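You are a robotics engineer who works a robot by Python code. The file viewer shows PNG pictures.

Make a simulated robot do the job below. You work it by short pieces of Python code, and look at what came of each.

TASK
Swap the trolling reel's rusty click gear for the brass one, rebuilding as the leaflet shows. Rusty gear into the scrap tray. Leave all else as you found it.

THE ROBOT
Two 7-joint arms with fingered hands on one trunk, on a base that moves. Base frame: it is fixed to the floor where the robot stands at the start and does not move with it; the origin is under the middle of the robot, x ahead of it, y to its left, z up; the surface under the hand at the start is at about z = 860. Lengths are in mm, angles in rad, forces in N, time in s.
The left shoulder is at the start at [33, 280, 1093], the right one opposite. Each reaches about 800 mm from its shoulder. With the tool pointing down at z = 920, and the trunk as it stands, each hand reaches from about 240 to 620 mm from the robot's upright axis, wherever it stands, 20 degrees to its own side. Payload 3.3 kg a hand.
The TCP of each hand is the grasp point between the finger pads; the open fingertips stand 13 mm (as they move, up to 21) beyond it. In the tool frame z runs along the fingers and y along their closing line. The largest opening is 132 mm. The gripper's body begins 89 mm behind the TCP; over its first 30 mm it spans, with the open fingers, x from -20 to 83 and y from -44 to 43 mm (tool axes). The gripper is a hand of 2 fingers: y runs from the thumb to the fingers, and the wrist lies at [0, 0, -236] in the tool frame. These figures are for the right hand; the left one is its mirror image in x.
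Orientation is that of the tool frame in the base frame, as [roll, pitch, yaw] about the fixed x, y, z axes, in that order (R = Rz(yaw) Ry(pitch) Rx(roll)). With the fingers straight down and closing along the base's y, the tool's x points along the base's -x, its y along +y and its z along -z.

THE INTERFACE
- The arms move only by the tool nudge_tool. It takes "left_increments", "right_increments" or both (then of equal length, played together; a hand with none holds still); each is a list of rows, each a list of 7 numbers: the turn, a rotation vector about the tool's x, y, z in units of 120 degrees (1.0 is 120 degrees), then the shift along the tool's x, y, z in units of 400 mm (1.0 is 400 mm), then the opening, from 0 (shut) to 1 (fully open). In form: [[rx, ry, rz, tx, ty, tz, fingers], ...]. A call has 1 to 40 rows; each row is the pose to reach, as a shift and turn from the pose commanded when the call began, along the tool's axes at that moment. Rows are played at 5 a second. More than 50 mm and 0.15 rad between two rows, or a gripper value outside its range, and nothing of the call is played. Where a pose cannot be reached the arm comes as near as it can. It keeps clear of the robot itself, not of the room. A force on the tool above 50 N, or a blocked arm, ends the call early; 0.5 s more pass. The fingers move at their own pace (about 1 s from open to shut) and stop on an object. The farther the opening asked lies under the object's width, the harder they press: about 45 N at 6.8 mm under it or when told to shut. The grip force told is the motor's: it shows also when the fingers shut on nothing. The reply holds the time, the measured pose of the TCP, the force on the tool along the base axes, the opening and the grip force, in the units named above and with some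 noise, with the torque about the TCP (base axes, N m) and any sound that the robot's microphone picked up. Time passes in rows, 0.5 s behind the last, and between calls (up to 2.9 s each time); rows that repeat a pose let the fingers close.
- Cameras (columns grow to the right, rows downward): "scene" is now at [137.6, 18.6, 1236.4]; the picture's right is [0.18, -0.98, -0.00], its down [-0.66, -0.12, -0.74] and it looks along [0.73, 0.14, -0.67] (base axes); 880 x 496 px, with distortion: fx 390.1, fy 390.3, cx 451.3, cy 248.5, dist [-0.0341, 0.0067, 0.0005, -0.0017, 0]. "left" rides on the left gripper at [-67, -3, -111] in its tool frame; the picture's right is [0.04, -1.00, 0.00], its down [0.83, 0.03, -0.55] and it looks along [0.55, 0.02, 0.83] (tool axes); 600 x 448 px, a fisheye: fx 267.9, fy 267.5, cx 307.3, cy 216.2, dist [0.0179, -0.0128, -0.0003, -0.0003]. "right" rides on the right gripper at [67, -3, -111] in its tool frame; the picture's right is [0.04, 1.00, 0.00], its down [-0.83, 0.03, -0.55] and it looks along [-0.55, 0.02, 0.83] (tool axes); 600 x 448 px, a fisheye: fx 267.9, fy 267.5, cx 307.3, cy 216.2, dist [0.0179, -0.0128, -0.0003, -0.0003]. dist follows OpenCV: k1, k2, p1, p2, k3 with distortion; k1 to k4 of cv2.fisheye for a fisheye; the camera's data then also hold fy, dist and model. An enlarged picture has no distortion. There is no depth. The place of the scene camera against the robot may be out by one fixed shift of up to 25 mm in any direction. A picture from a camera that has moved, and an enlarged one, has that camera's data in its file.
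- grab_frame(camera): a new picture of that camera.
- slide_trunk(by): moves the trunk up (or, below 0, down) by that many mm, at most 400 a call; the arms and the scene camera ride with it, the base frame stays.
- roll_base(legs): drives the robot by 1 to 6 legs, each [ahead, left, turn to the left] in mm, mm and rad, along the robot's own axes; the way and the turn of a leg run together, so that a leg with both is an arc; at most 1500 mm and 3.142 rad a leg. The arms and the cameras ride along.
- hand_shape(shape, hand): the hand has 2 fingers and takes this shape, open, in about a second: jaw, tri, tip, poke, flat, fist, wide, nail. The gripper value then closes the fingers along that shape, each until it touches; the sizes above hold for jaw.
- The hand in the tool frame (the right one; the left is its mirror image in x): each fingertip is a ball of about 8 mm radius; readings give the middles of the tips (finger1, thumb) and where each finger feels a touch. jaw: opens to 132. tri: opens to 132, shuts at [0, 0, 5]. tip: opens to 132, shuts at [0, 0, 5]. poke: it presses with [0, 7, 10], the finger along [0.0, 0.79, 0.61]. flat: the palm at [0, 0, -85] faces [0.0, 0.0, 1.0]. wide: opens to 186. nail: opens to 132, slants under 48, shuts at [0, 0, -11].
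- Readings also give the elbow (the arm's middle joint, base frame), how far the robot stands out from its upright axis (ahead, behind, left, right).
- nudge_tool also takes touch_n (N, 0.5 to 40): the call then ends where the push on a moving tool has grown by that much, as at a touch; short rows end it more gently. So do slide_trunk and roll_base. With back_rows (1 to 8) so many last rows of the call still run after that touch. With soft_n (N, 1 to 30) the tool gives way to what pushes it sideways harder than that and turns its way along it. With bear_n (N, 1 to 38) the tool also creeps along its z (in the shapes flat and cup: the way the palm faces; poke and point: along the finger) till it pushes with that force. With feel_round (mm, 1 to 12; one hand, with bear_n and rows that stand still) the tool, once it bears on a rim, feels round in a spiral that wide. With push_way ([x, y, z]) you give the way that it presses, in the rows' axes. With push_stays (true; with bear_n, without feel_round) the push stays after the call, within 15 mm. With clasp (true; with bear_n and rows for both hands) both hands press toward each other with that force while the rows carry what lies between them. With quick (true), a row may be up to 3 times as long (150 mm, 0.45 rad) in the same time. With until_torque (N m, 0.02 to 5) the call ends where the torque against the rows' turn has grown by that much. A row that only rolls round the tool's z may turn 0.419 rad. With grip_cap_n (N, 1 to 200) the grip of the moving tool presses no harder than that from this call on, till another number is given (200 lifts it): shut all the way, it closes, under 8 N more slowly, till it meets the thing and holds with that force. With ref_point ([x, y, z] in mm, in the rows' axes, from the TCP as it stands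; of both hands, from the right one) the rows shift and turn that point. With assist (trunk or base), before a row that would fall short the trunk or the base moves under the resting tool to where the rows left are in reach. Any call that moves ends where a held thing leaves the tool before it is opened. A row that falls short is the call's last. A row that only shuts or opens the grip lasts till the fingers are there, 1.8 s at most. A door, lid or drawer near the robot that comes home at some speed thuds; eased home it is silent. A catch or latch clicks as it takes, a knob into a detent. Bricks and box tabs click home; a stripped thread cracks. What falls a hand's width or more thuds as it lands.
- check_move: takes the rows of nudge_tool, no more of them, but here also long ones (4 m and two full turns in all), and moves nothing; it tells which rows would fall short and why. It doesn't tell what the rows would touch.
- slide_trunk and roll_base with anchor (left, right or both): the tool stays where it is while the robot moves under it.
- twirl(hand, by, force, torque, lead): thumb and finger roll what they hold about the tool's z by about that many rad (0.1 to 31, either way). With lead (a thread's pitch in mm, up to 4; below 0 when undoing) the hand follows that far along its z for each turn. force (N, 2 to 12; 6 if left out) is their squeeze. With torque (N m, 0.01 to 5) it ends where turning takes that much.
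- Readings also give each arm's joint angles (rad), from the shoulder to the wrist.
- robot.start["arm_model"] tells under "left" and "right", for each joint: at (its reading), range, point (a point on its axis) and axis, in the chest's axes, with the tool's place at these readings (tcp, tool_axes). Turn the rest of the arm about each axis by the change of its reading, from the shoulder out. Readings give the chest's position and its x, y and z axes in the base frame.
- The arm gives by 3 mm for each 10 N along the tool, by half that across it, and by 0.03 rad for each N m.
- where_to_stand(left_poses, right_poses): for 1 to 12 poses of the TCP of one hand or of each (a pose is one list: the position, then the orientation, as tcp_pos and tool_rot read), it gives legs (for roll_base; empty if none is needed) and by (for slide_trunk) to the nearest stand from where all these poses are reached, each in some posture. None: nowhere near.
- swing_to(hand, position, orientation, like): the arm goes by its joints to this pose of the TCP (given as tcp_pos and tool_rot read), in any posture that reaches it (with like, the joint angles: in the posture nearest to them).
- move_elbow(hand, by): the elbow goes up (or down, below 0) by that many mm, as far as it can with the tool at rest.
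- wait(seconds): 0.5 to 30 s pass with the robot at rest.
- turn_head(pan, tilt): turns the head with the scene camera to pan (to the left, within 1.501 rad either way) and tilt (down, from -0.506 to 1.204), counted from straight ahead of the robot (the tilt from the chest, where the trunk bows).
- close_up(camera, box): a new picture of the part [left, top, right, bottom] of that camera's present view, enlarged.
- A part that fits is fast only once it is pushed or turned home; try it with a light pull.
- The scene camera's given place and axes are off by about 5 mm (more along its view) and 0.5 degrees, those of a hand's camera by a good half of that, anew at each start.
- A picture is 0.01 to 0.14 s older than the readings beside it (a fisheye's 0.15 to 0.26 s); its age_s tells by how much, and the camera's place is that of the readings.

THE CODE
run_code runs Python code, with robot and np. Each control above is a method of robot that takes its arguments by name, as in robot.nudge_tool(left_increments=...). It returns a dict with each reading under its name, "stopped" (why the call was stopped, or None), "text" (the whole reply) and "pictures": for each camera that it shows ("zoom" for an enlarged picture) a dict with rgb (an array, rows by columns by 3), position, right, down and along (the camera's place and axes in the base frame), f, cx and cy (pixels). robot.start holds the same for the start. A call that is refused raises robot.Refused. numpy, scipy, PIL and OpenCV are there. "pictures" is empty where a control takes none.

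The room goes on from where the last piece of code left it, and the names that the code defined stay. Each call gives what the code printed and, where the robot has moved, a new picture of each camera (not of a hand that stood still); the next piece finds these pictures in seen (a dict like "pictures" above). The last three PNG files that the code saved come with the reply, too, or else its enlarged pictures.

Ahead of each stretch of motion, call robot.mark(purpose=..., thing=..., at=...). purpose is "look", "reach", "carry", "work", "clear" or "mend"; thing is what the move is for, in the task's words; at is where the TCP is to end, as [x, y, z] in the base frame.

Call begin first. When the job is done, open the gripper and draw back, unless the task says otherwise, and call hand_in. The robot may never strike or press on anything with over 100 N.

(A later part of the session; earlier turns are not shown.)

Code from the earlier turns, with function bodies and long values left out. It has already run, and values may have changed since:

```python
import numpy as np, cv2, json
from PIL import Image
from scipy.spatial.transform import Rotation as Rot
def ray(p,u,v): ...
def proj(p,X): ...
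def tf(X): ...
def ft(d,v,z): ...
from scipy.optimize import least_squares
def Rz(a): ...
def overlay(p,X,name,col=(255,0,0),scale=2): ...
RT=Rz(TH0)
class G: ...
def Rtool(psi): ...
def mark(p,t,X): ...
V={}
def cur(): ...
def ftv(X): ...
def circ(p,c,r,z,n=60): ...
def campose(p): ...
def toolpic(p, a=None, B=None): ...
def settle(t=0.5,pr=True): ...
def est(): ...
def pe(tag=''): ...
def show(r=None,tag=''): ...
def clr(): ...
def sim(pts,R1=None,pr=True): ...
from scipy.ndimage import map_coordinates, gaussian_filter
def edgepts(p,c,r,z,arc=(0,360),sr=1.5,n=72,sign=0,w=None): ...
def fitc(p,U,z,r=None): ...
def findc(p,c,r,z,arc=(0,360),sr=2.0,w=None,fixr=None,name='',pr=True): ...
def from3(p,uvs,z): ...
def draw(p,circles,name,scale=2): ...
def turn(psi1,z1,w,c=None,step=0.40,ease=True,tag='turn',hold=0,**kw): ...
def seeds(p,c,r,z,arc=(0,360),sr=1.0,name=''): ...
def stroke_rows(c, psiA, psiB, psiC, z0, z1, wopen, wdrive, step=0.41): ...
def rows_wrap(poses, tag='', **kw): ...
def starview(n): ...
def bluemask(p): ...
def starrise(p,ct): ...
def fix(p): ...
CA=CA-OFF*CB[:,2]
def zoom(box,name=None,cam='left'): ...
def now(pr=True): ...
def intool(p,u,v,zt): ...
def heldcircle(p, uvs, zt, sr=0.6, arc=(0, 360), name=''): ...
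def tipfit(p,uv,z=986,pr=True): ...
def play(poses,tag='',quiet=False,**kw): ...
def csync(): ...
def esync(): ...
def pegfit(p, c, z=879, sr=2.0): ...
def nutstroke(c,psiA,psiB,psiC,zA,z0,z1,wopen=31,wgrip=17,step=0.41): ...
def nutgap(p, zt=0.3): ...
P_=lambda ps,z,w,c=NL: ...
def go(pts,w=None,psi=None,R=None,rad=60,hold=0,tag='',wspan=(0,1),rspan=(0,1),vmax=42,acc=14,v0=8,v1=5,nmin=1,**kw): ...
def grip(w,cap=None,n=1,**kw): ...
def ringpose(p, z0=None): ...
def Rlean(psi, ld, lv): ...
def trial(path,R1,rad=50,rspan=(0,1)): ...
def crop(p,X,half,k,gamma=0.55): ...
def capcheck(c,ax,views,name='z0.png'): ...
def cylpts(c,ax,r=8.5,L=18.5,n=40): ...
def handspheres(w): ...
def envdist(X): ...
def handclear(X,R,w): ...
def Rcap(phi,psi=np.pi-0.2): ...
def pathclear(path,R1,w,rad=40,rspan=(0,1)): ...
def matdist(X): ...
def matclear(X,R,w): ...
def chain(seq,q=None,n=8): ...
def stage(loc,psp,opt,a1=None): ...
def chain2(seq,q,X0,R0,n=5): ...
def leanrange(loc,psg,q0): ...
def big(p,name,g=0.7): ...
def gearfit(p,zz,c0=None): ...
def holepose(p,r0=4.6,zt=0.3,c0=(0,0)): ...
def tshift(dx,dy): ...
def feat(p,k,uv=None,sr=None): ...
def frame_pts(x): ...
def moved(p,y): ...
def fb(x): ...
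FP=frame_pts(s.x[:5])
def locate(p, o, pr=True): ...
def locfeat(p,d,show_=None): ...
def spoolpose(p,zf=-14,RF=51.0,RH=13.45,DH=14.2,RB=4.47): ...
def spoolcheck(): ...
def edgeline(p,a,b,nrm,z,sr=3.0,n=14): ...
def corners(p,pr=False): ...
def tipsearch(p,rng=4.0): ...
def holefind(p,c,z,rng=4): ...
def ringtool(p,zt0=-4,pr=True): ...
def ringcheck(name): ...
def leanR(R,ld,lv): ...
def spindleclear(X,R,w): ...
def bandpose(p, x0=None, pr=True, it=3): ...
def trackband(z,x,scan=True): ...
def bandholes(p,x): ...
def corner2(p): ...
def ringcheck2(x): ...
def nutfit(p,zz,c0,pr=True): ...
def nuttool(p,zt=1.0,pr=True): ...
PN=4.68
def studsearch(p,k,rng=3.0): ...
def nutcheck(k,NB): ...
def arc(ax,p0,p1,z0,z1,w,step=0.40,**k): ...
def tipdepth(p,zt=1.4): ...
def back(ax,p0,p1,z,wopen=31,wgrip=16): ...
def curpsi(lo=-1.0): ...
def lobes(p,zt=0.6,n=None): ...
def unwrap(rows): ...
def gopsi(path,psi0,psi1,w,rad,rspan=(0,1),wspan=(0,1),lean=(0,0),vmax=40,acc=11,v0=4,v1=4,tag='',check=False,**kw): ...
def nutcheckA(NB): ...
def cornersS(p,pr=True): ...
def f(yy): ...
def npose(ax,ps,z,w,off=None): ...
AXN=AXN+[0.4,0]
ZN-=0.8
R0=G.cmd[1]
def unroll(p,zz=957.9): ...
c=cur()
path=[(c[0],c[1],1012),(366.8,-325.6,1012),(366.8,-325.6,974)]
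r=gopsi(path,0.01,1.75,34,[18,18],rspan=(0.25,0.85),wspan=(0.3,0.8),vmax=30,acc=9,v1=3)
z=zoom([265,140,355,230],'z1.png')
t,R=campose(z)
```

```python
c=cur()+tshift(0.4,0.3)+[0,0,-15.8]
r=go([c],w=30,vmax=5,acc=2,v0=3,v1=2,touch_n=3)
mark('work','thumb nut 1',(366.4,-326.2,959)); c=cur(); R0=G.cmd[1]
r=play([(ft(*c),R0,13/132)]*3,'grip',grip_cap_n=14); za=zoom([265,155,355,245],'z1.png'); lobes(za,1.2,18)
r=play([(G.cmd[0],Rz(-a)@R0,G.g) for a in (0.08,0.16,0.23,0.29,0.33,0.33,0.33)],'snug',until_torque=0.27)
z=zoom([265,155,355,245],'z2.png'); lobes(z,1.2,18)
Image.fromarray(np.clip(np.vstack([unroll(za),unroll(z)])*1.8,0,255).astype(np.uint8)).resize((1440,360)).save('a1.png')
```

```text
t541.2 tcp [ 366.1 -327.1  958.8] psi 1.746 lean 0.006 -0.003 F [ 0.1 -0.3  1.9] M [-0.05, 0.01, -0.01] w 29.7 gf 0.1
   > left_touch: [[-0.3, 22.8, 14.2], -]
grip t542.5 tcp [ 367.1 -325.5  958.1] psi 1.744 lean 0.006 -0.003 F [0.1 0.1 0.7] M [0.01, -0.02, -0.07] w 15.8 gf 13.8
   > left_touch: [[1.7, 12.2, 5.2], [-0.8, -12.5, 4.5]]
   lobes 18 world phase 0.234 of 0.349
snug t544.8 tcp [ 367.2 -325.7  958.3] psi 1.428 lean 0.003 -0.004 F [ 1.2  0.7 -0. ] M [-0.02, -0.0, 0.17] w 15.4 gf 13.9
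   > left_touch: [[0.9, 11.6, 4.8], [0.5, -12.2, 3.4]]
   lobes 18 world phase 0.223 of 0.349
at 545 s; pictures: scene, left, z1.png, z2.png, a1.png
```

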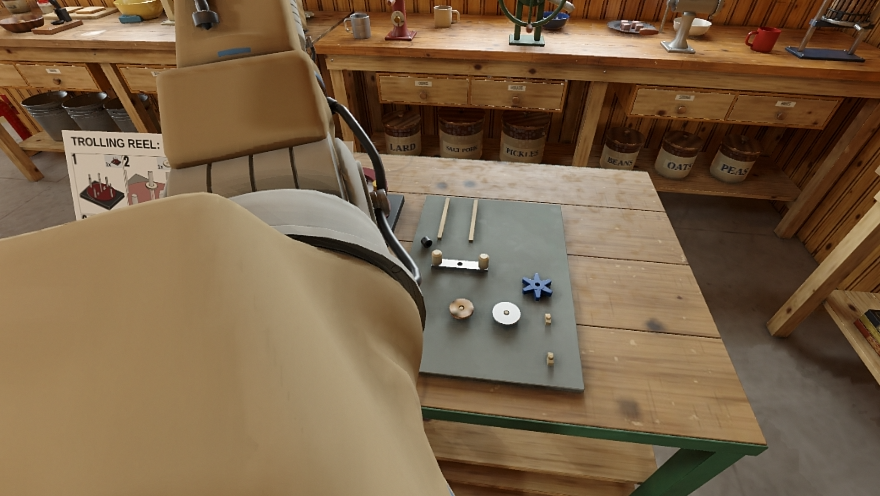

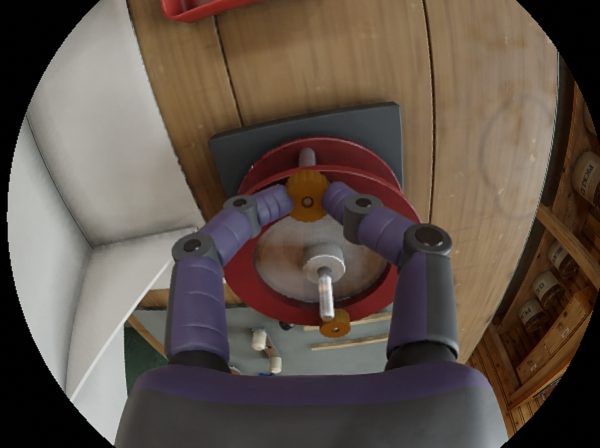

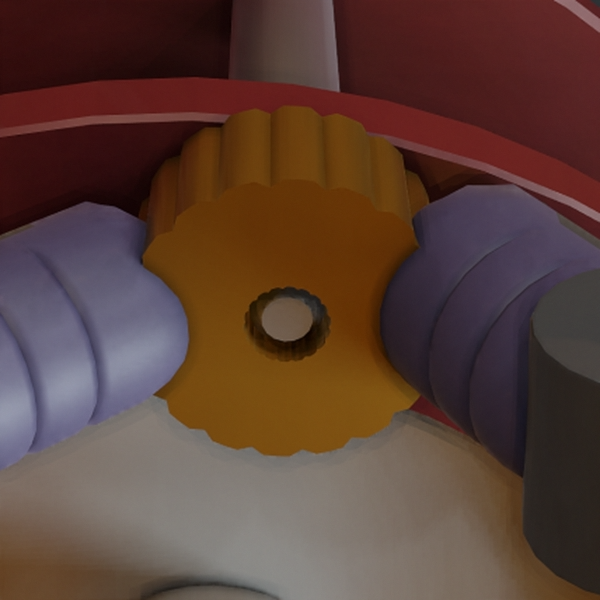

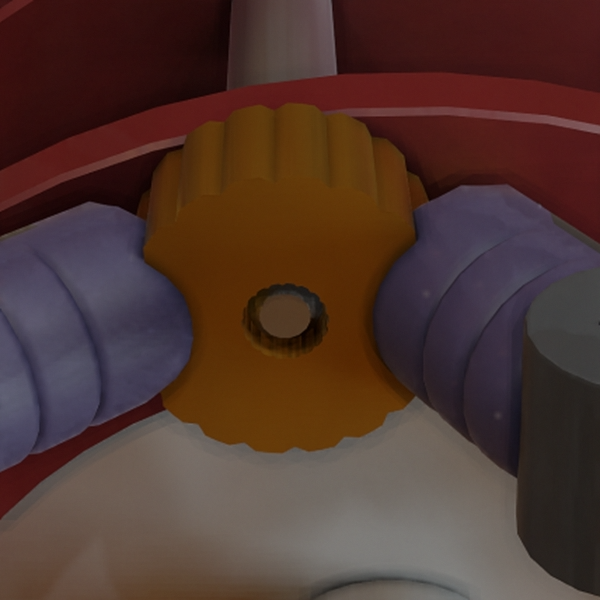

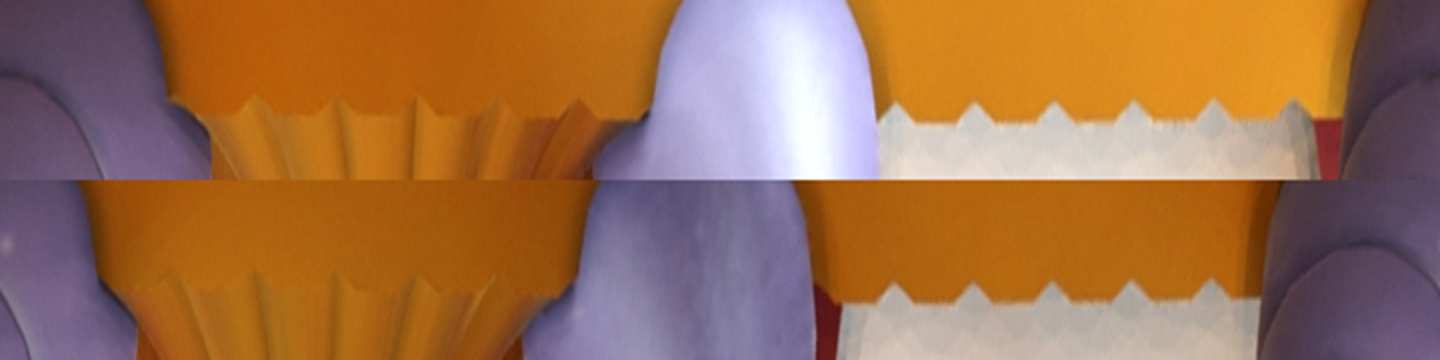

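```python
R0=G.cmd[1]
r=play([(G.cmd[0],R0,8/132)]*2+[(G.cmd[0],Rz(-a)@R0,8/132) for a in (0.05,0.10,0.15,0.19,0.19,0.19)],'snug',grip_cap_n=19,until_torque=0.11)
z=zoom([265,155,355,245],'z2.png'); lobes(z,1.2,18)
Image.fromarray(np.clip(np.vstack([unroll(za),unroll(z)])*1.8,0,255).astype(np.uint8)).resize((1440,360)).save('a1.png')
```

```text
snug t546.6 tcp [ 367.4 -325.1  958.3] psi 1.281 lean 0.002 -0.000 F [-2.1 -0.5 -0.8] M [0.03, 0.02, 0.23] w 15.5 gf 18.2
   > left_touch: [[-0.7, 11.9, 3.6], [1.0, -12.2, 3.6]]
   > stopped in row 6 (left hand): the torque grew by the amount asked; the commanded pose is now the measured one
   lobes 18 world phase 0.230 of 0.349
at 547 s; pictures: scene, left, z2.png, a1.png
```

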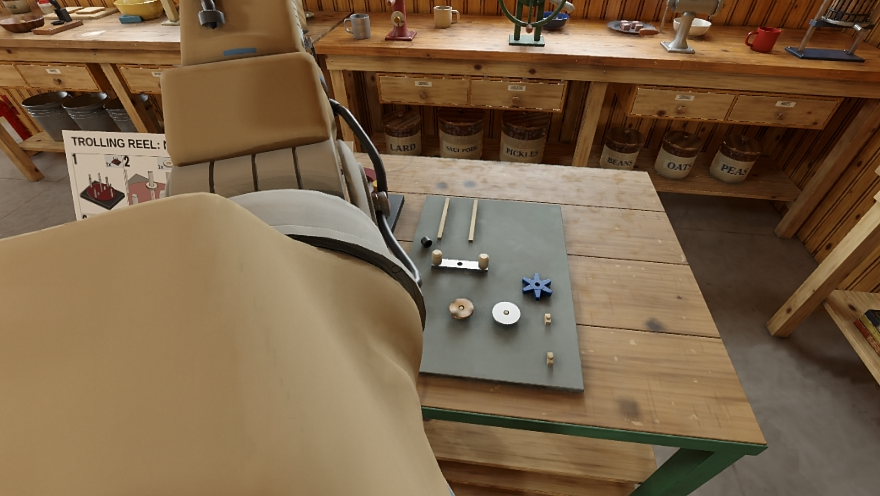

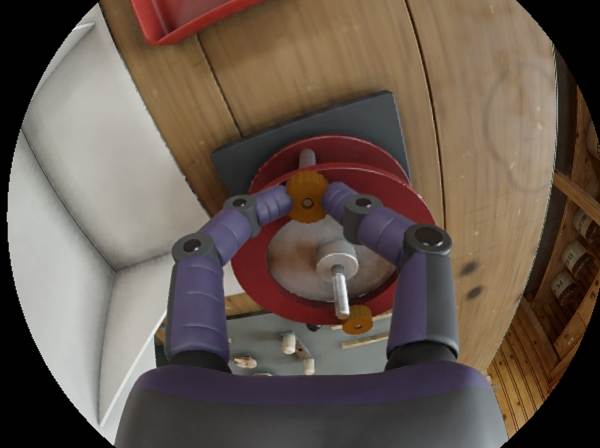

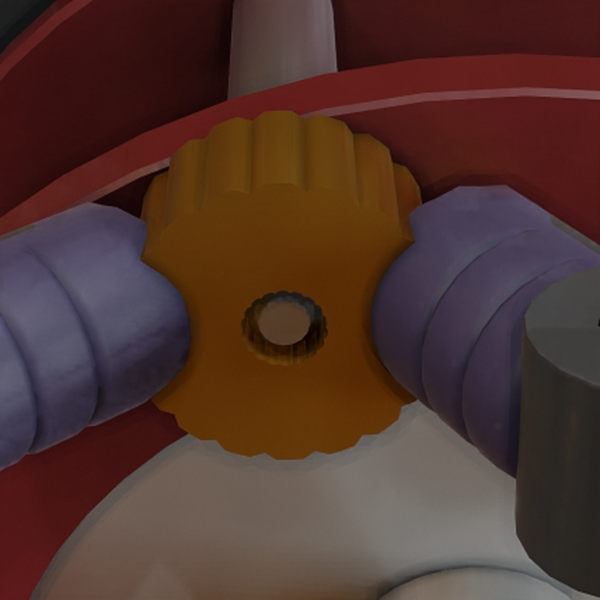

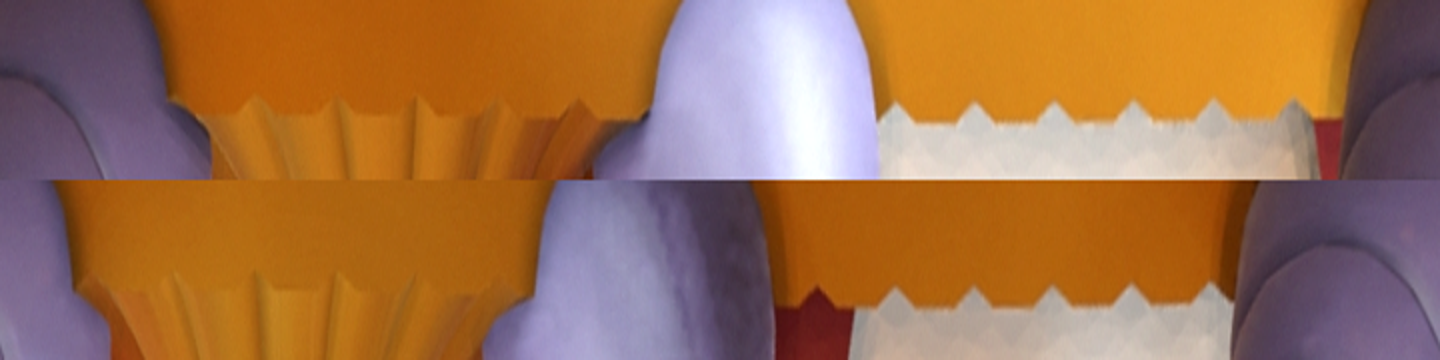

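```python
mark('clear','thumb nut 1',(366.4,-326.2,1010))
c=cur()+[0,0,0.5]; r=play([(ft(*c),G.cmd[1],w/132) for w in (22,31)],'open',grip_cap_n=4)
mark('reach','brown washer',(152.9,-624.4,883.5))
path=[(c[0],c[1],1016),(358,-560,1010),(170,-624,965),(152,-624.4,930),(152,-624.4,903)]
gopsi(path,1.28,np.pi/2,50,[20,60,40,14],rspan=(0.2,0.7),wspan=(0.2,0.7),check=True); sim(path,Rtool(np.pi/2))
r=gopsi(path,1.28,np.pi/2,50,[20,60,40,14],rspan=(0.2,0.7),wspan=(0.2,0.7)); clr(); settle()
z=zoom([250,120,370,240],'z1.png'); V['bw1']=z
ims=[cv2.resize(V[k]['rgb'],(500,500),interpolation=cv2.INTER_AREA) for k in ('bw_grip','bw_up','bw_rest','sw_grip','sw_up','sw_rest')]
Image.fromarray(np.vstack([np.hstack(ims[:3]),np.hstack(ims[3:])])).save('a1.png')
for k in ('bw_grip','bw_up','bw_rest','sw_grip','sw_up','sw_rest'): print(k,tf(campose(V[k])[0]),V[k]['f'])
```

```text
open t547.8 tcp [ 366.8 -325.7  959.3] psi 1.277 lean 0.004 -0.000 F [-0.7  0.4  0.5] M [-0.0, 0.01, 0.0] w 31.7 gf 0.1
17 {'sheet': (40.9, [236.0, -602.0, 981.0]), 'foot': (123.1, [367.0, -325.0, 968.0]), 'plate': (74.3, [367.0, -325.0, 968.0]), 'red': (64.3, [367.0, -325.0, 968.0]), 'pillar': (10.5, [367.0, -325.0, 968.0]), 'fin': (117.4, [364.0, -409.0, 1014.0])}
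every row is in reach
   sim min clearance 129 max err 0.0 min margin 0.02
 t551.6 tcp [ 149.7 -622.6  902.7] psi 1.560 lean 0.007 0.002 F [-0.1  1.   0.9] M [0.01, 0.01, 0.0] w 50.5 gf 0.1
   leaflet clearance upper/fore/wrist/hand [227, 178, 159, 146] elbow [ 182. -492. 1361.] q [-0.272, 2.143, -0.347, 2.424, -0.724, -0.075, 0.349]
 t552.1 tcp [ 149.6 -622.6  902.7] psi 1.560 lean 0.007 0.002 F [0.1 0.1 0.2] M [0.0, 0.0, -0.02] w 50.5 gf 0.0
   cam-tcp [ 148.4 -621.9  902.1] psi 1.5600 lean 0.0073 0.0021 cmd [ 152.  -624.4  903. ]
bw_grip [ 368.3 -385.3  954.7] 1167.5
bw_up [ 368.5 -385.6 1003.2] 1167.5
bw_rest [ 152.8 -623.1  881.9] 1167.5
sw_grip [ 366.5 -385.5  958.1] 1167.5
sw_up [ 367.3 -384.5 1005.4] 1167.5
sw_rest [ 152.3 -694.7  884.4] 1167.5
at 552 s; pictures: scene, left, z1.png, a1.png
```

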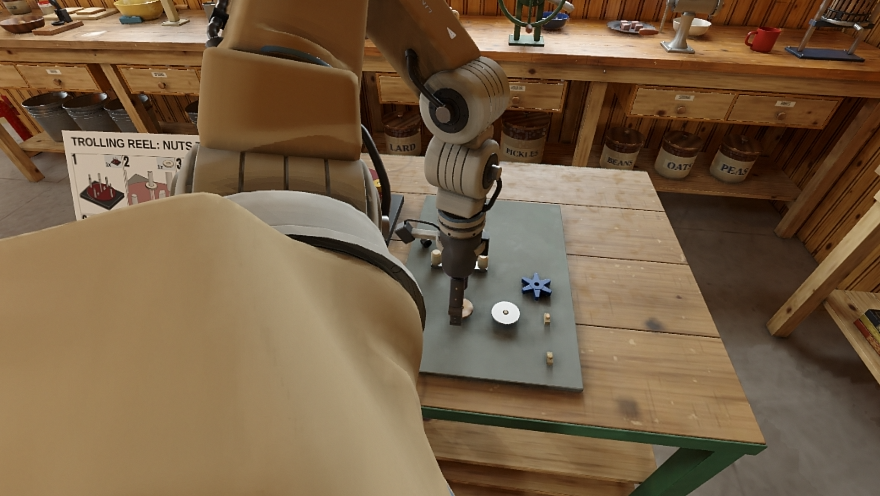

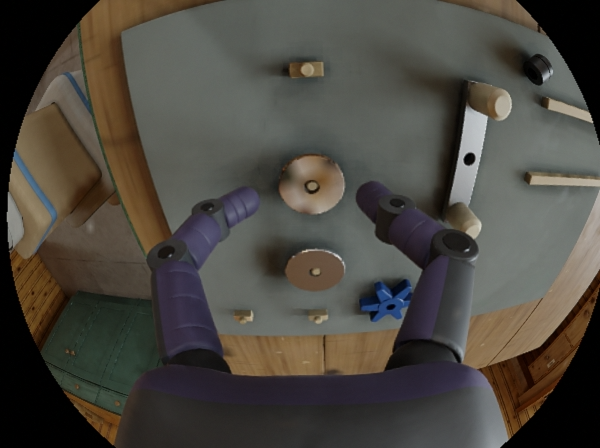

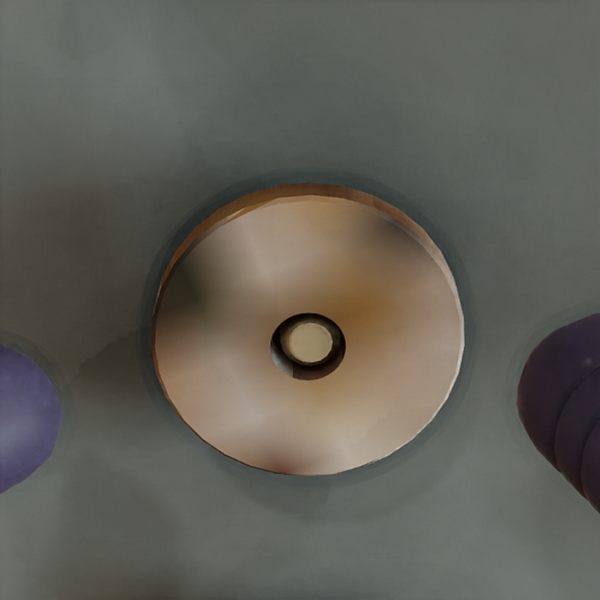

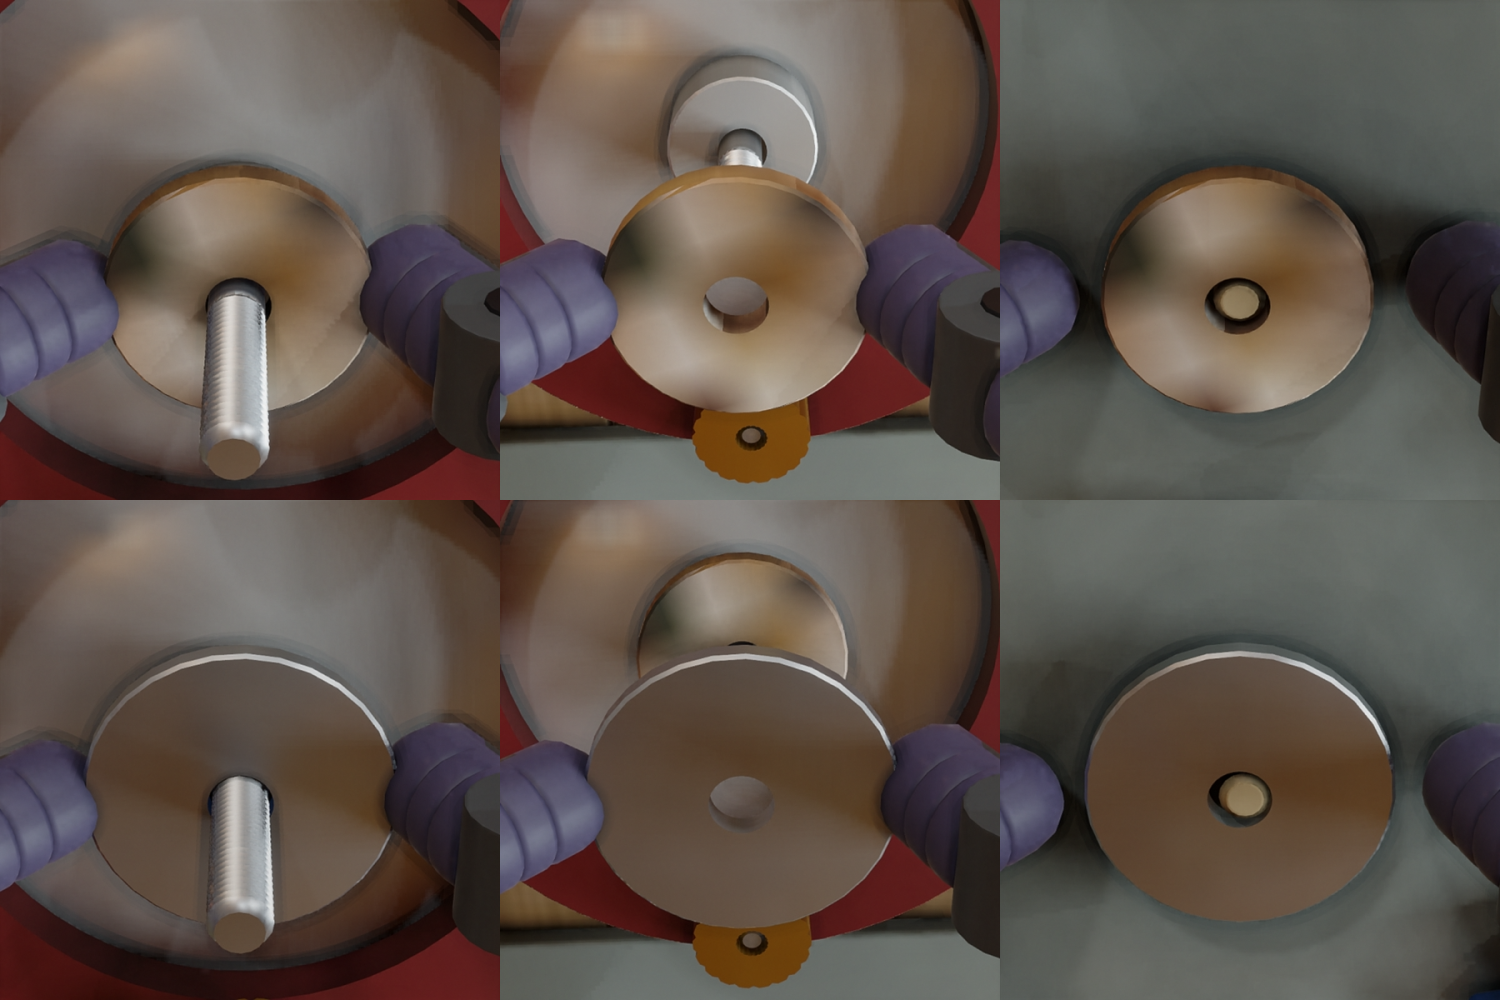

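```python
def washtool(p,Ro,zt0,uv0=None,pr=True,arc=(-75,75),Rh=4.55):
    # centre of the washer's top face in the tool frame, its depth from the known outer radius
    q=toolpic(p); im=gaussian_filter(p['rgb'].astype(float),(0.8,0.8,0)); zt=zt0
    h=np.zeros(2) if uv0 is None else intool(p,*uv0,zt)[:2]
    def edge(c,r0,sr,ts,zt):
        rs=np.linspace(r0-sr,r0+sr,41); L=np.stack([c[0]+rs[None]*np.cos(ts)[:,None],c[1]+rs[None]*np.sin(ts)[:,None],np.full((len(ts),41),zt)],-1)
        uv=proj(q,L.reshape(-1,3)); v=np.stack([map_coordinates(im[...,k],[uv[:,1],uv[:,0]],order=1,mode='nearest').reshape(len(ts),41) for k in range(3)],-1)
        i=np.linalg.norm(np.gradient(v,axis=1),axis=2)[:,2:-2].argmax(1)+2; return L[np.arange(len(ts)),i][:,:2]
    for sr in (1.5,0.8,0.5):
        P=edge(h,Rh,sr,np.radians(np.arange(0,360,6)),zt); s=least_squares(lambda y:np.linalg.norm(P-y[:2],axis=1)-y[2],[*h,Rh],loss='cauchy',f_scale=0.1); h=s.x[:2]; rh=s.x[2]
    P=edge(h,Ro,1.2,np.radians(np.arange(arc[0],arc[1]+1,3)),zt); ro=np.median(np.linalg.norm(P-h,axis=1))
    k=Ro/ro; X=CA+(np.array([*h,zt])-CA)*k
    if pr: print('   washer at zt0',h.round(2).tolist(),'hole r %.2f outer %.2f'%(rh,ro),'-> scaled',X.round(2).tolist())
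    return np.array([*h,zt]),ro,X
washtool(V['bw_up'],18.8,3.7,(284,367),arc=(-60,60)); washtool(V['bw_rest'],18.8,3.7,(285,367),arc=(-60,60)); 
t,R=campose(z); print(t[2]); washtool(z,18.8,t[2]-879.5,(308,346),arc=(-60,60))
washtool(V['sw_up'],22,3.5,(290,364),arc=(-60,60),Rh=4.6); washtool(V['sw_rest'],22,3.5,(288,360),arc=(-60,60),Rh=4.6)
for k,uv in (('bw_grip',(279,549)),('sw_grip',(287,518))):
    p=V[k]; o_,d_=ray(toolpic(p),*uv); t,R=campose(p); print(k,'tip',intool(p,*uv,t[2]-986))
```

```text
washer at zt0 [1.13, 0.7] hole r 4.63 outer 18.80 -> scaled [1.13, 0.7, 3.7]
   washer at zt0 [1.24, 0.49] hole r 4.62 outer 18.74 -> scaled [1.46, 0.5, 4.08]
902.1390043868056
   washer at zt0 [1.91, -2.38] hole r 4.56 outer 18.56 -> scaled [2.83, -2.38, 24.41]
   washer at zt0 [0.92, -0.08] hole r 4.63 outer 21.88 -> scaled [1.31, -0.07, 4.15]
   washer at zt0 [0.09, 0.11] hole r 4.52 outer 21.40 -> scaled [2.02, 0.19, 6.8]
bw_grip tip [ -0.3   0.8 -31.3]
sw_grip tip [ -1.2   0.1 -27.9]
at 552 s; pictures: none, as the robot has not moved
```

```python
c=cur()+tshift(1.75,-2.4)+[0,0,-18.9]
r=go([(c[0],c[1],c[2]+9),c],R=Rlean(np.pi/2,-0.006,-0.002),w=44,rad=5,vmax=4.5,acc=2,v0=3,v1=1.5,touch_n=2.5); settle()
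z=zoom([250,140,370,260],'z1.png'); V['bw2']=z; h,ro,X=washtool(z,18.55,3.3,arc=(-60,60))
```

```text
t553.5 tcp [ 151.3 -624.4  884.3] psi 1.560 lean -0.005 0.002 F [ 0.7  0.1 -0.1] M [-0.01, -0.04, 0.02] w 44.9 gf 0.2
 t554.0 tcp [ 151.3 -624.4  884.4] psi 1.560 lean -0.005 0.002 F [-0.2  0.5  0.2] M [0.01, -0.04, 0.04] w 44.8 gf 0.1
   cam-tcp [ 153.3 -625.2  883.7] psi 1.5610 lean -0.0040 0.0019 cmd [ 154.4 -626.1  884.1]
   washer at zt0 [0.22, 0.24] hole r 4.60 outer 18.67 -> scaled [-0.23, 0.22, 2.55]
at 554 s; pictures: scene, left, z1.png
```

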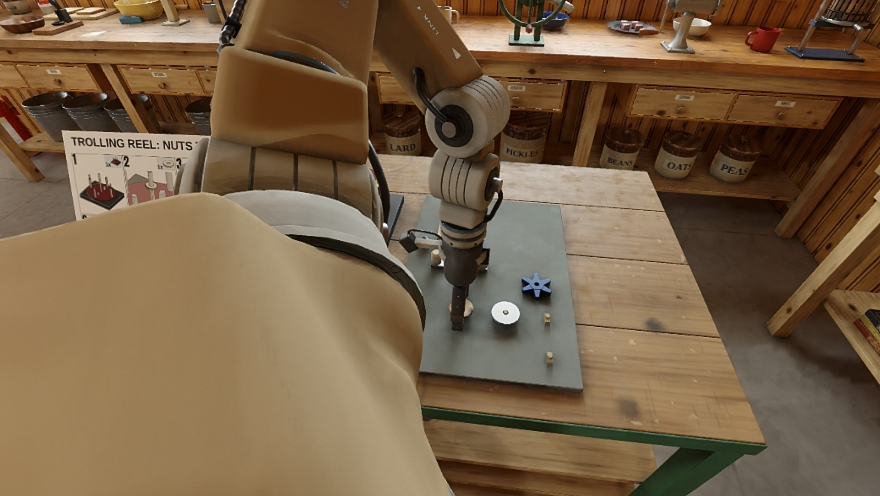

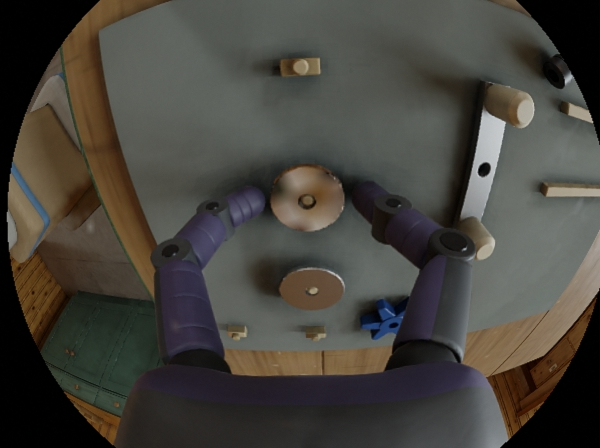

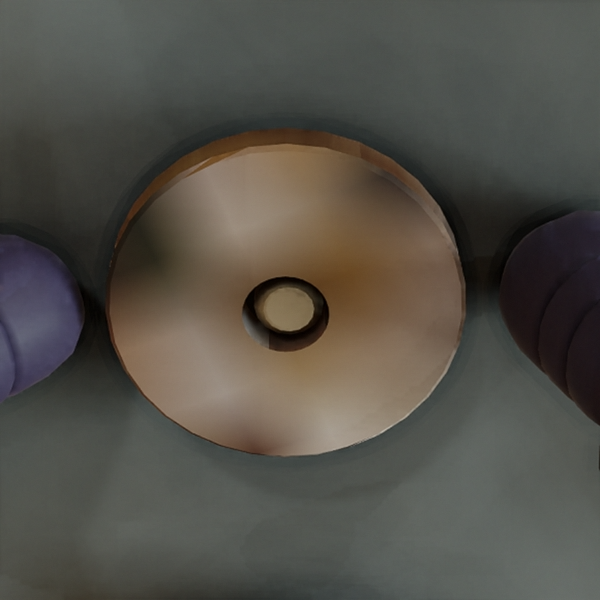

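```python
c=cur()+tshift(0,0.3)
r=play([(ft(*c),G.cmd[1],w/132) for w in (40,30.5,30.5,30.5)],'grip',grip_cap_n=4)
zg=zoom([250,140,370,260],'z0.png'); washtool(zg,18.55,3.0,arc=(-60,60))
mark('carry','brown washer',(366.5,-385.4,955))
r=go([c+[0,0,22]],vmax=8,acc=2,v0=1.5,v1=7)
z=zoom([250,140,370,260],'z1.png'); V['bw3']=z; h,ro,X=washtool(z,18.55,3.0,arc=(-60,60))
```

```text
grip t555.4 tcp [ 151.9 -624.6  884.6] psi 1.560 lean -0.005 0.002 F [ 0.1 -0.3 -0. ] M [-0.01, -0.0, 0.02] w 33.6 gf 3.6
   > left_touch: [[0.1, 17.0, 4.8], [0.1, -17.7, 4.0]]
   washer at zt0 [0.35, -1.56] hole r 4.60 outer 18.67 -> scaled [-0.1, -1.57, 2.25]
 t556.9 tcp [ 151.7 -625.6  905.8] psi 1.560 lean -0.005 0.002 F [-0.6  0.3  0.5] M [0.0, -0.02, 0.02] w 32.9 gf 3.7
   > left_touch: [[-0.4, 17.3, 4.1], [-0.4, -19.4, 4.5]]
   washer at zt0 [0.16, -1.02] hole r 4.60 outer 18.61 -> scaled [-0.06, -1.03, 2.62]
at 557 s; pictures: scene, left, z0.png, z1.png
```

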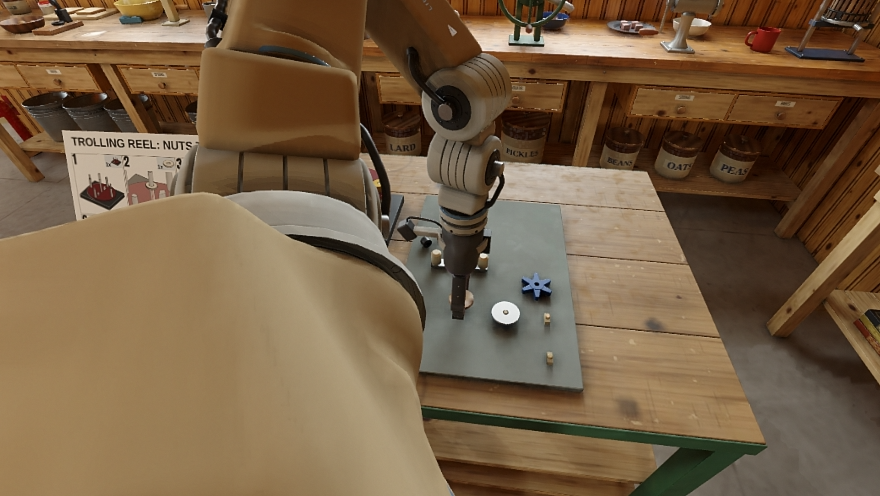

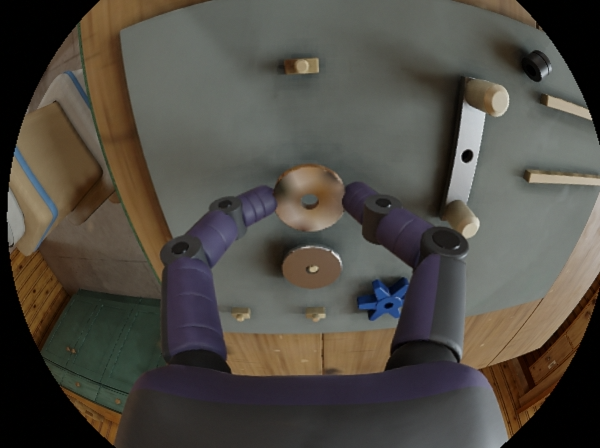

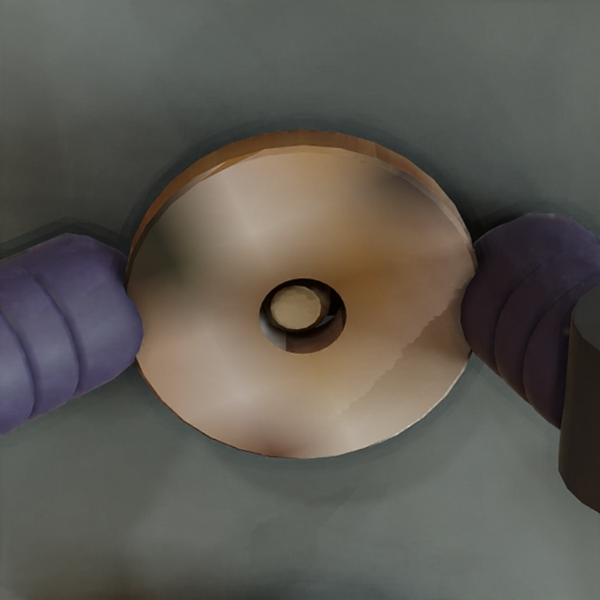

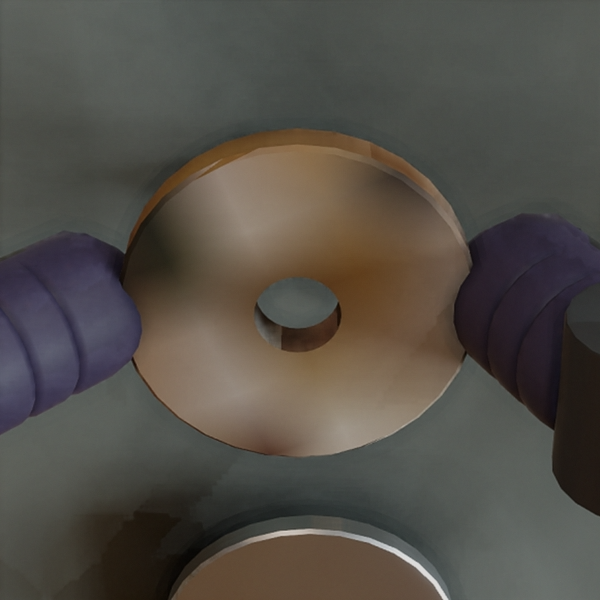

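```python
c=cur(); path=[(c[0],c[1],950),(345,-610,1010),(366,-480,1016),(366,-385.4,1016),(366,-385.4,1000)]
gopsi(path,np.pi/2,np.pi/2,None,[30,60,50,10],check=True)
r=gopsi(path,np.pi/2,np.pi/2,None,[30,60,50,10],lean=(-0.003,0),v0=6,v1=3,acc=9,vmax=36); clr(); settle()
z=zoom([250,140,370,260],'z1.png'); h,ro,X=washtool(z,18.55,2.8,arc=(-60,60))
zw=zoom([200,55,420,275],'z2.png'); ua,ra,sa=studsearch(zw,'A'); ub,rb,sb=studsearch(zw,'B'); print(ua,ra,sa,ub,rb,sb)
T,R,q=locate(zw,{'A':ua,'B':ub}); B=T+RT.T@R@(X+[0,0,3.7]); print('hole bottom',B)
```

```text
15 {'sheet': (53.5, [210.0, -621.0, 968.0]), 'foot': (147.3, [366.0, -385.0, 1000.0]), 'plate': (106.5, [366.0, -385.0, 1000.0]), 'red': (96.5, [366.0, -385.0, 1000.0]), 'pillar': (12.1, [366.0, -385.0, 1000.0]), 'fin': (114.5, [366.0, -385.0, 1000.0])}
every row is in reach
 t560.6 tcp [ 363.9 -385.2 1001. ] psi 1.560 lean 0.002 -0.001 F [0.  0.2 0.3] M [-0.01, 0.03, 0.03] w 32.8 gf 3.8
   > left_touch: [[-0.4, 16.3, 4.2], [0.0, -19.0, 3.2]]
   leaflet clearance upper/fore/wrist/hand [247, 200, 193, 154] elbow [ 146. -418. 1378.] q [0.169, 2.208, -1.239, 1.349, -0.623, 0.812, -0.724]
 t561.1 tcp [ 364.1 -385.4 1001.1] psi 1.560 lean 0.002 -0.001 F [-0.  -0.  -0.4] M [0.01, -0.02, -0.02] w 32.8 gf 4.2
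   > left_touch: [[-0.2, 17.3, 5.5], [-0.3, -18.5, 3.8]]
   cam-tcp [ 364.9 -386.1 1000. ] psi 1.5608 lean 0.0022 -0.0006 cmd [ 366.  -385.4 1000. ]
   washer at zt0 [0.07, -1.13] hole r 4.59 outer 18.61 -> scaled [-0.16, -1.13, 2.42]
[305.6 504.7] 1.9052474105075528 38.99234320738826 [285.4  95. ] 1.9647379310907422 72.09579808405057
   located tcp [364.86, -386.76, 1000.41] shift [-0.057, -0.664, 0.36, -0.0, 0.0, 0.0] res [ 0.1  0.  -0.1  0. ]
hole bottom [ 366.  -386.6  994.3]
at 561 s; pictures: scene, left, z1.png, z2.png
```

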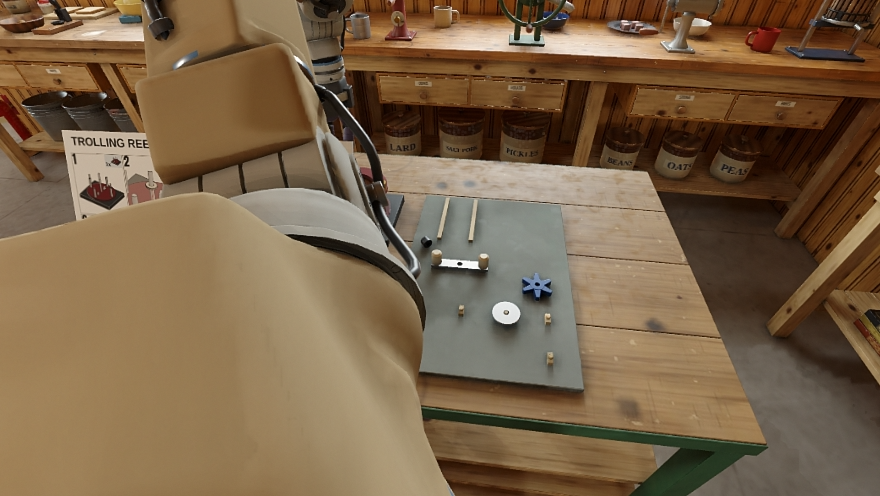

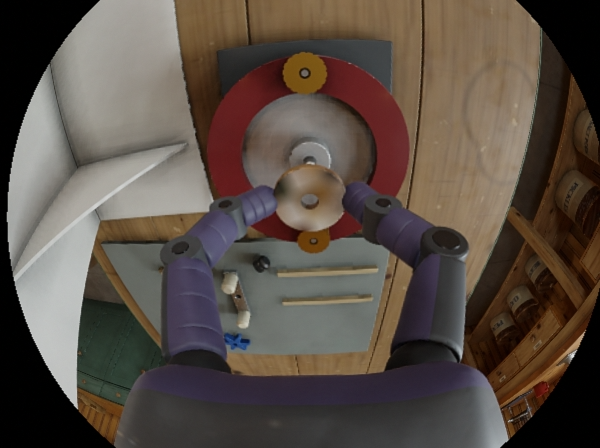

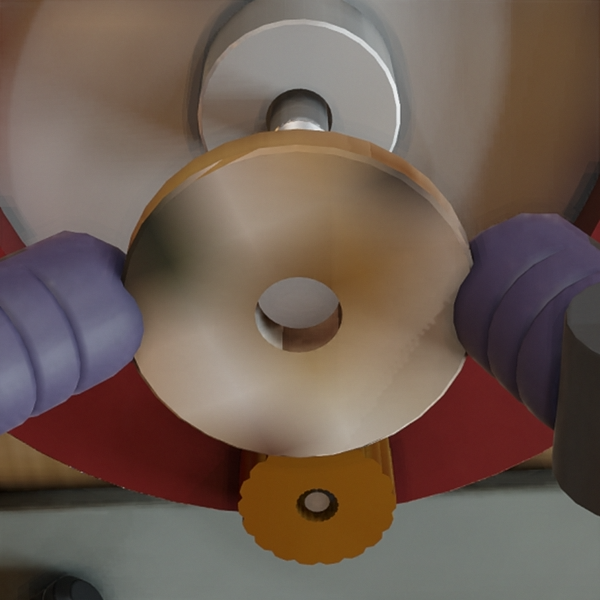

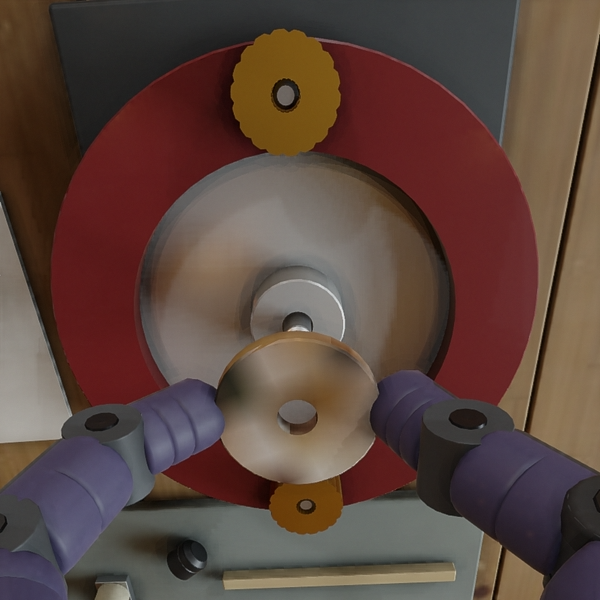

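```python
c=cur()+[0.5,1.25,-7.0]
r=go([c],nmin=4,vmax=3,v0=2,v1=1,acc=1.5); settle()
def washcheck(Ro,th,zt,Rh=4.55):
    z=zoom([280,170,340,230],'z1.png'); z2=zoom([250,140,370,260]); h,ro,X=washtool(z2,Ro,zt,arc=(-60,60),Rh=Rh)
    zw=zoom([200,55,420,275]); ua,ra,sa=studsearch(zw,'A'); ub,rb,sb=studsearch(zw,'B'); T,R,q=locate(zw,{'A':ua,'B':ub}); B=T+RT.T@R@(X+[0,0,th]); print('hole bottom',B.round(2),'err',(FP['S']-B).round(2))
    y=np.r_[RT.T@(q['position']-z['position']),RT.T@Rot.from_matrix(campose(q)[1]@campose(z)[1].T).as_rotvec()]
    overlay(moved(z,y),np.vstack([circ(z,FP['S'][:2],2.87,986,24),circ(z,FP['S'][:2],4,984.9,24)]),'z1.png',(0,255,0),1); return FP['S']-B
e=washcheck(18.55,3.7,2.6)
```

```text
t562.3 tcp [ 367.4 -384.3  992.6] psi 1.560 lean 0.002 -0.001 F [0.1 1.1 0.6] M [-0.01, 0.01, -0.01] w 32.8 gf 4.5
   > left_touch: [[0.0, 18.0, 4.6], [-1.1, -19.0, 3.6]]
 t562.8 tcp [ 366.8 -384.1  992.9] psi 1.560 lean 0.002 -0.001 F [-0.1  0.3  0.1] M [0.03, 0.01, -0.02] w 32.8 gf 4.2
   > left_touch: [[-0.1, 17.0, 4.9], [-0.5, -19.4, 4.1]]
   cam-tcp [ 366.  -383.6  993.2] psi 1.5598 lean 0.0022 0.0009 cmd [ 366.5 -384.1  993. ]
   washer at zt0 [-0.05, -1.15] hole r 4.56 outer 18.55 -> scaled [-0.05, -1.15, 2.6]
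   located tcp [365.38, -385.16, 993.27] shift [-0.649, -1.498, 0.012, -0.0, 0.0, 0.001] res [ 0.2 -0.  -0.2  0.1]
hole bottom [ 366.5 -385.1  987. ] err [-0.  -0.3 -1. ]
at 563 s; pictures: scene, left, z1.png
```

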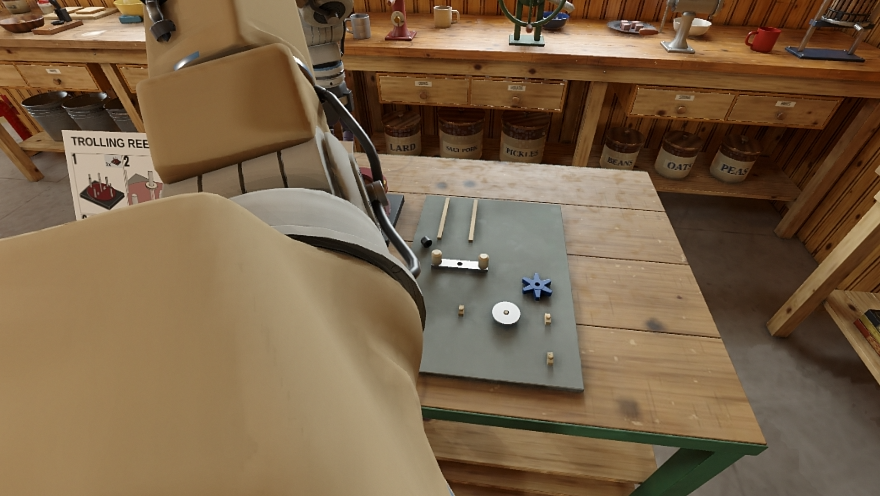

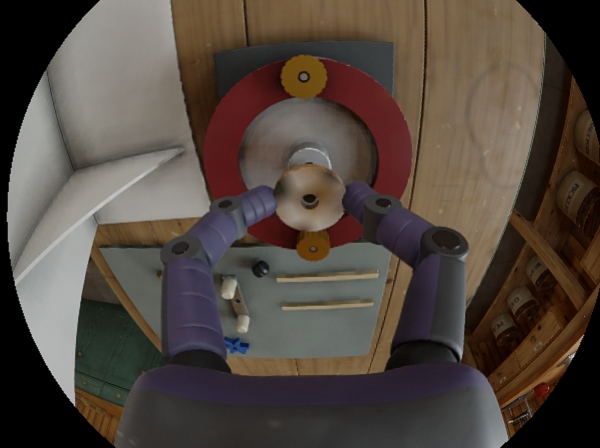

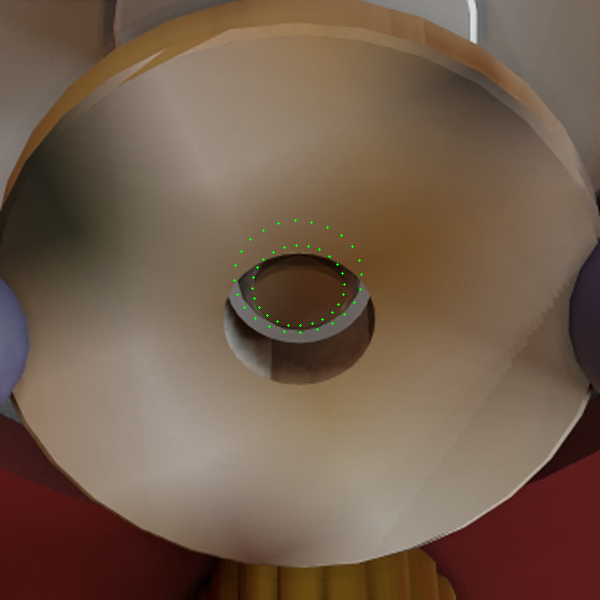

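```python
c=cur()+[0,-0.2,0]
r=play([(ft(*(c-[0,0,d])),G.cmd[1],G.g) for d in (0.8,2,3.5,5.5,8,11.5,15.5,20,24.5,29,32.5,35,36.5,37.6,38.4)],'down',touch_n=2); settle()
z=zoom([250,140,370,260],'z1.png'); V['bw4']=z
```

```text
down t566.1 tcp [ 366.  -384.7  954.9] psi 1.560 lean 0.004 -0.001 F [ 0.1 -1.5  0.7] M [0.02, 0.04, 0.0] w 32.5 gf 3.8
   > left_touch: [[0.2, 15.8, 5.3], [-0.1, -19.4, 3.7]]
 t566.6 tcp [ 365.9 -384.6  954.9] psi 1.560 lean 0.002 -0.001 F [ 1.  -1.9  0.6] M [-0.03, 0.0, 0.02] w 32.5 gf 4.2
   > left_touch: [[-0.4, 15.7, 5.2], [-1.0, -18.4, 3.7]]
   cam-tcp [ 364.3 -385.6  954.3] psi 1.5603 lean 0.0020 -0.0018 cmd [ 366.5 -384.3  954.6]
at 567 s; pictures: scene, left, z1.png
```

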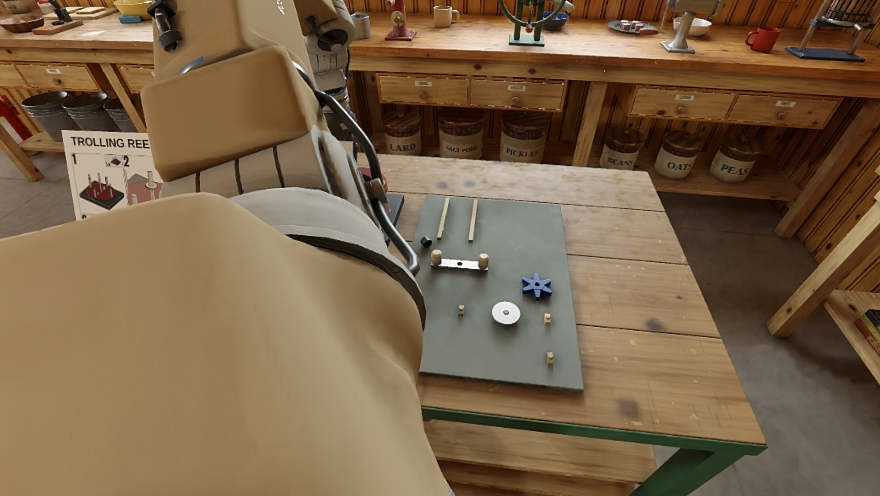

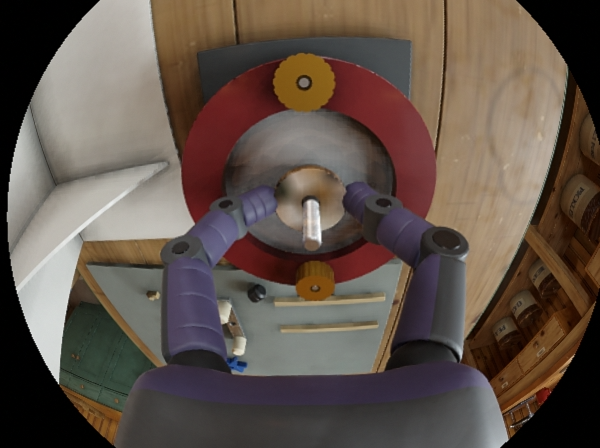

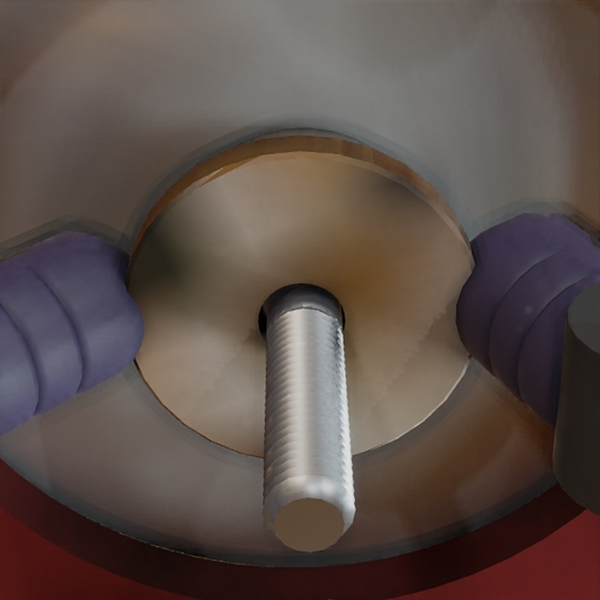

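```python
mark('clear','brown washer',(366.5,-385.4,1010))
c=cur()+[0,-0.4,0.2]; r=play([(ft(*c),G.cmd[1],w/132) for w in (37,45)],'open')
za=zoom([250,140,370,260],'z0.png'); V['bw5']=za
mark('reach','steel washer',(151.7,-694.3,884))
path=[(c[0],c[1],1014),(356,-590,1008),(170,-690,962),(154,-695.3,930),(154,-695.3,903)]
r=gopsi(path,np.pi/2,np.pi/2,57,[20,60,40,14],wspan=(0.2,0.7),lean=(-0.005,-0.002)); clr(); settle()
z=zoom([245,115,375,245],'z1.png'); V['sw1']=z
```

```text
open t567.8 tcp [ 366.  -385.5  955.5] psi 1.560 lean 0.002 -0.001 F [ 0.5  1.4 -0.4] M [-0.03, 0.01, 0.0] w 44.6 gf 0.0
 t571.4 tcp [ 150.5 -694.9  902.6] psi 1.561 lean -0.004 -0.002 F [ 0.2 -0.1  0.6] M [-0.01, -0.0, 0.01] w 57.5 gf 0.2
   leaflet clearance upper/fore/wrist/hand [241, 229, 225, 218] elbow [ 183. -566. 1363.] q [-0.606, 2.281, 0.021, 2.283, -0.675, 0.026, 0.515]
 t571.9 tcp [ 150.7 -694.7  902.8] psi 1.561 lean -0.004 -0.002 F [ 0.3  0.2 -0. ] M [-0.0, -0.02, 0.01] w 57.5 gf 0.1
   cam-tcp [ 151.4 -693.1  901.1] psi 1.5605 lean -0.0019 -0.0020 cmd [ 154.  -695.3  903. ]
at 572 s; pictures: scene, left, z0.png, z1.png
```

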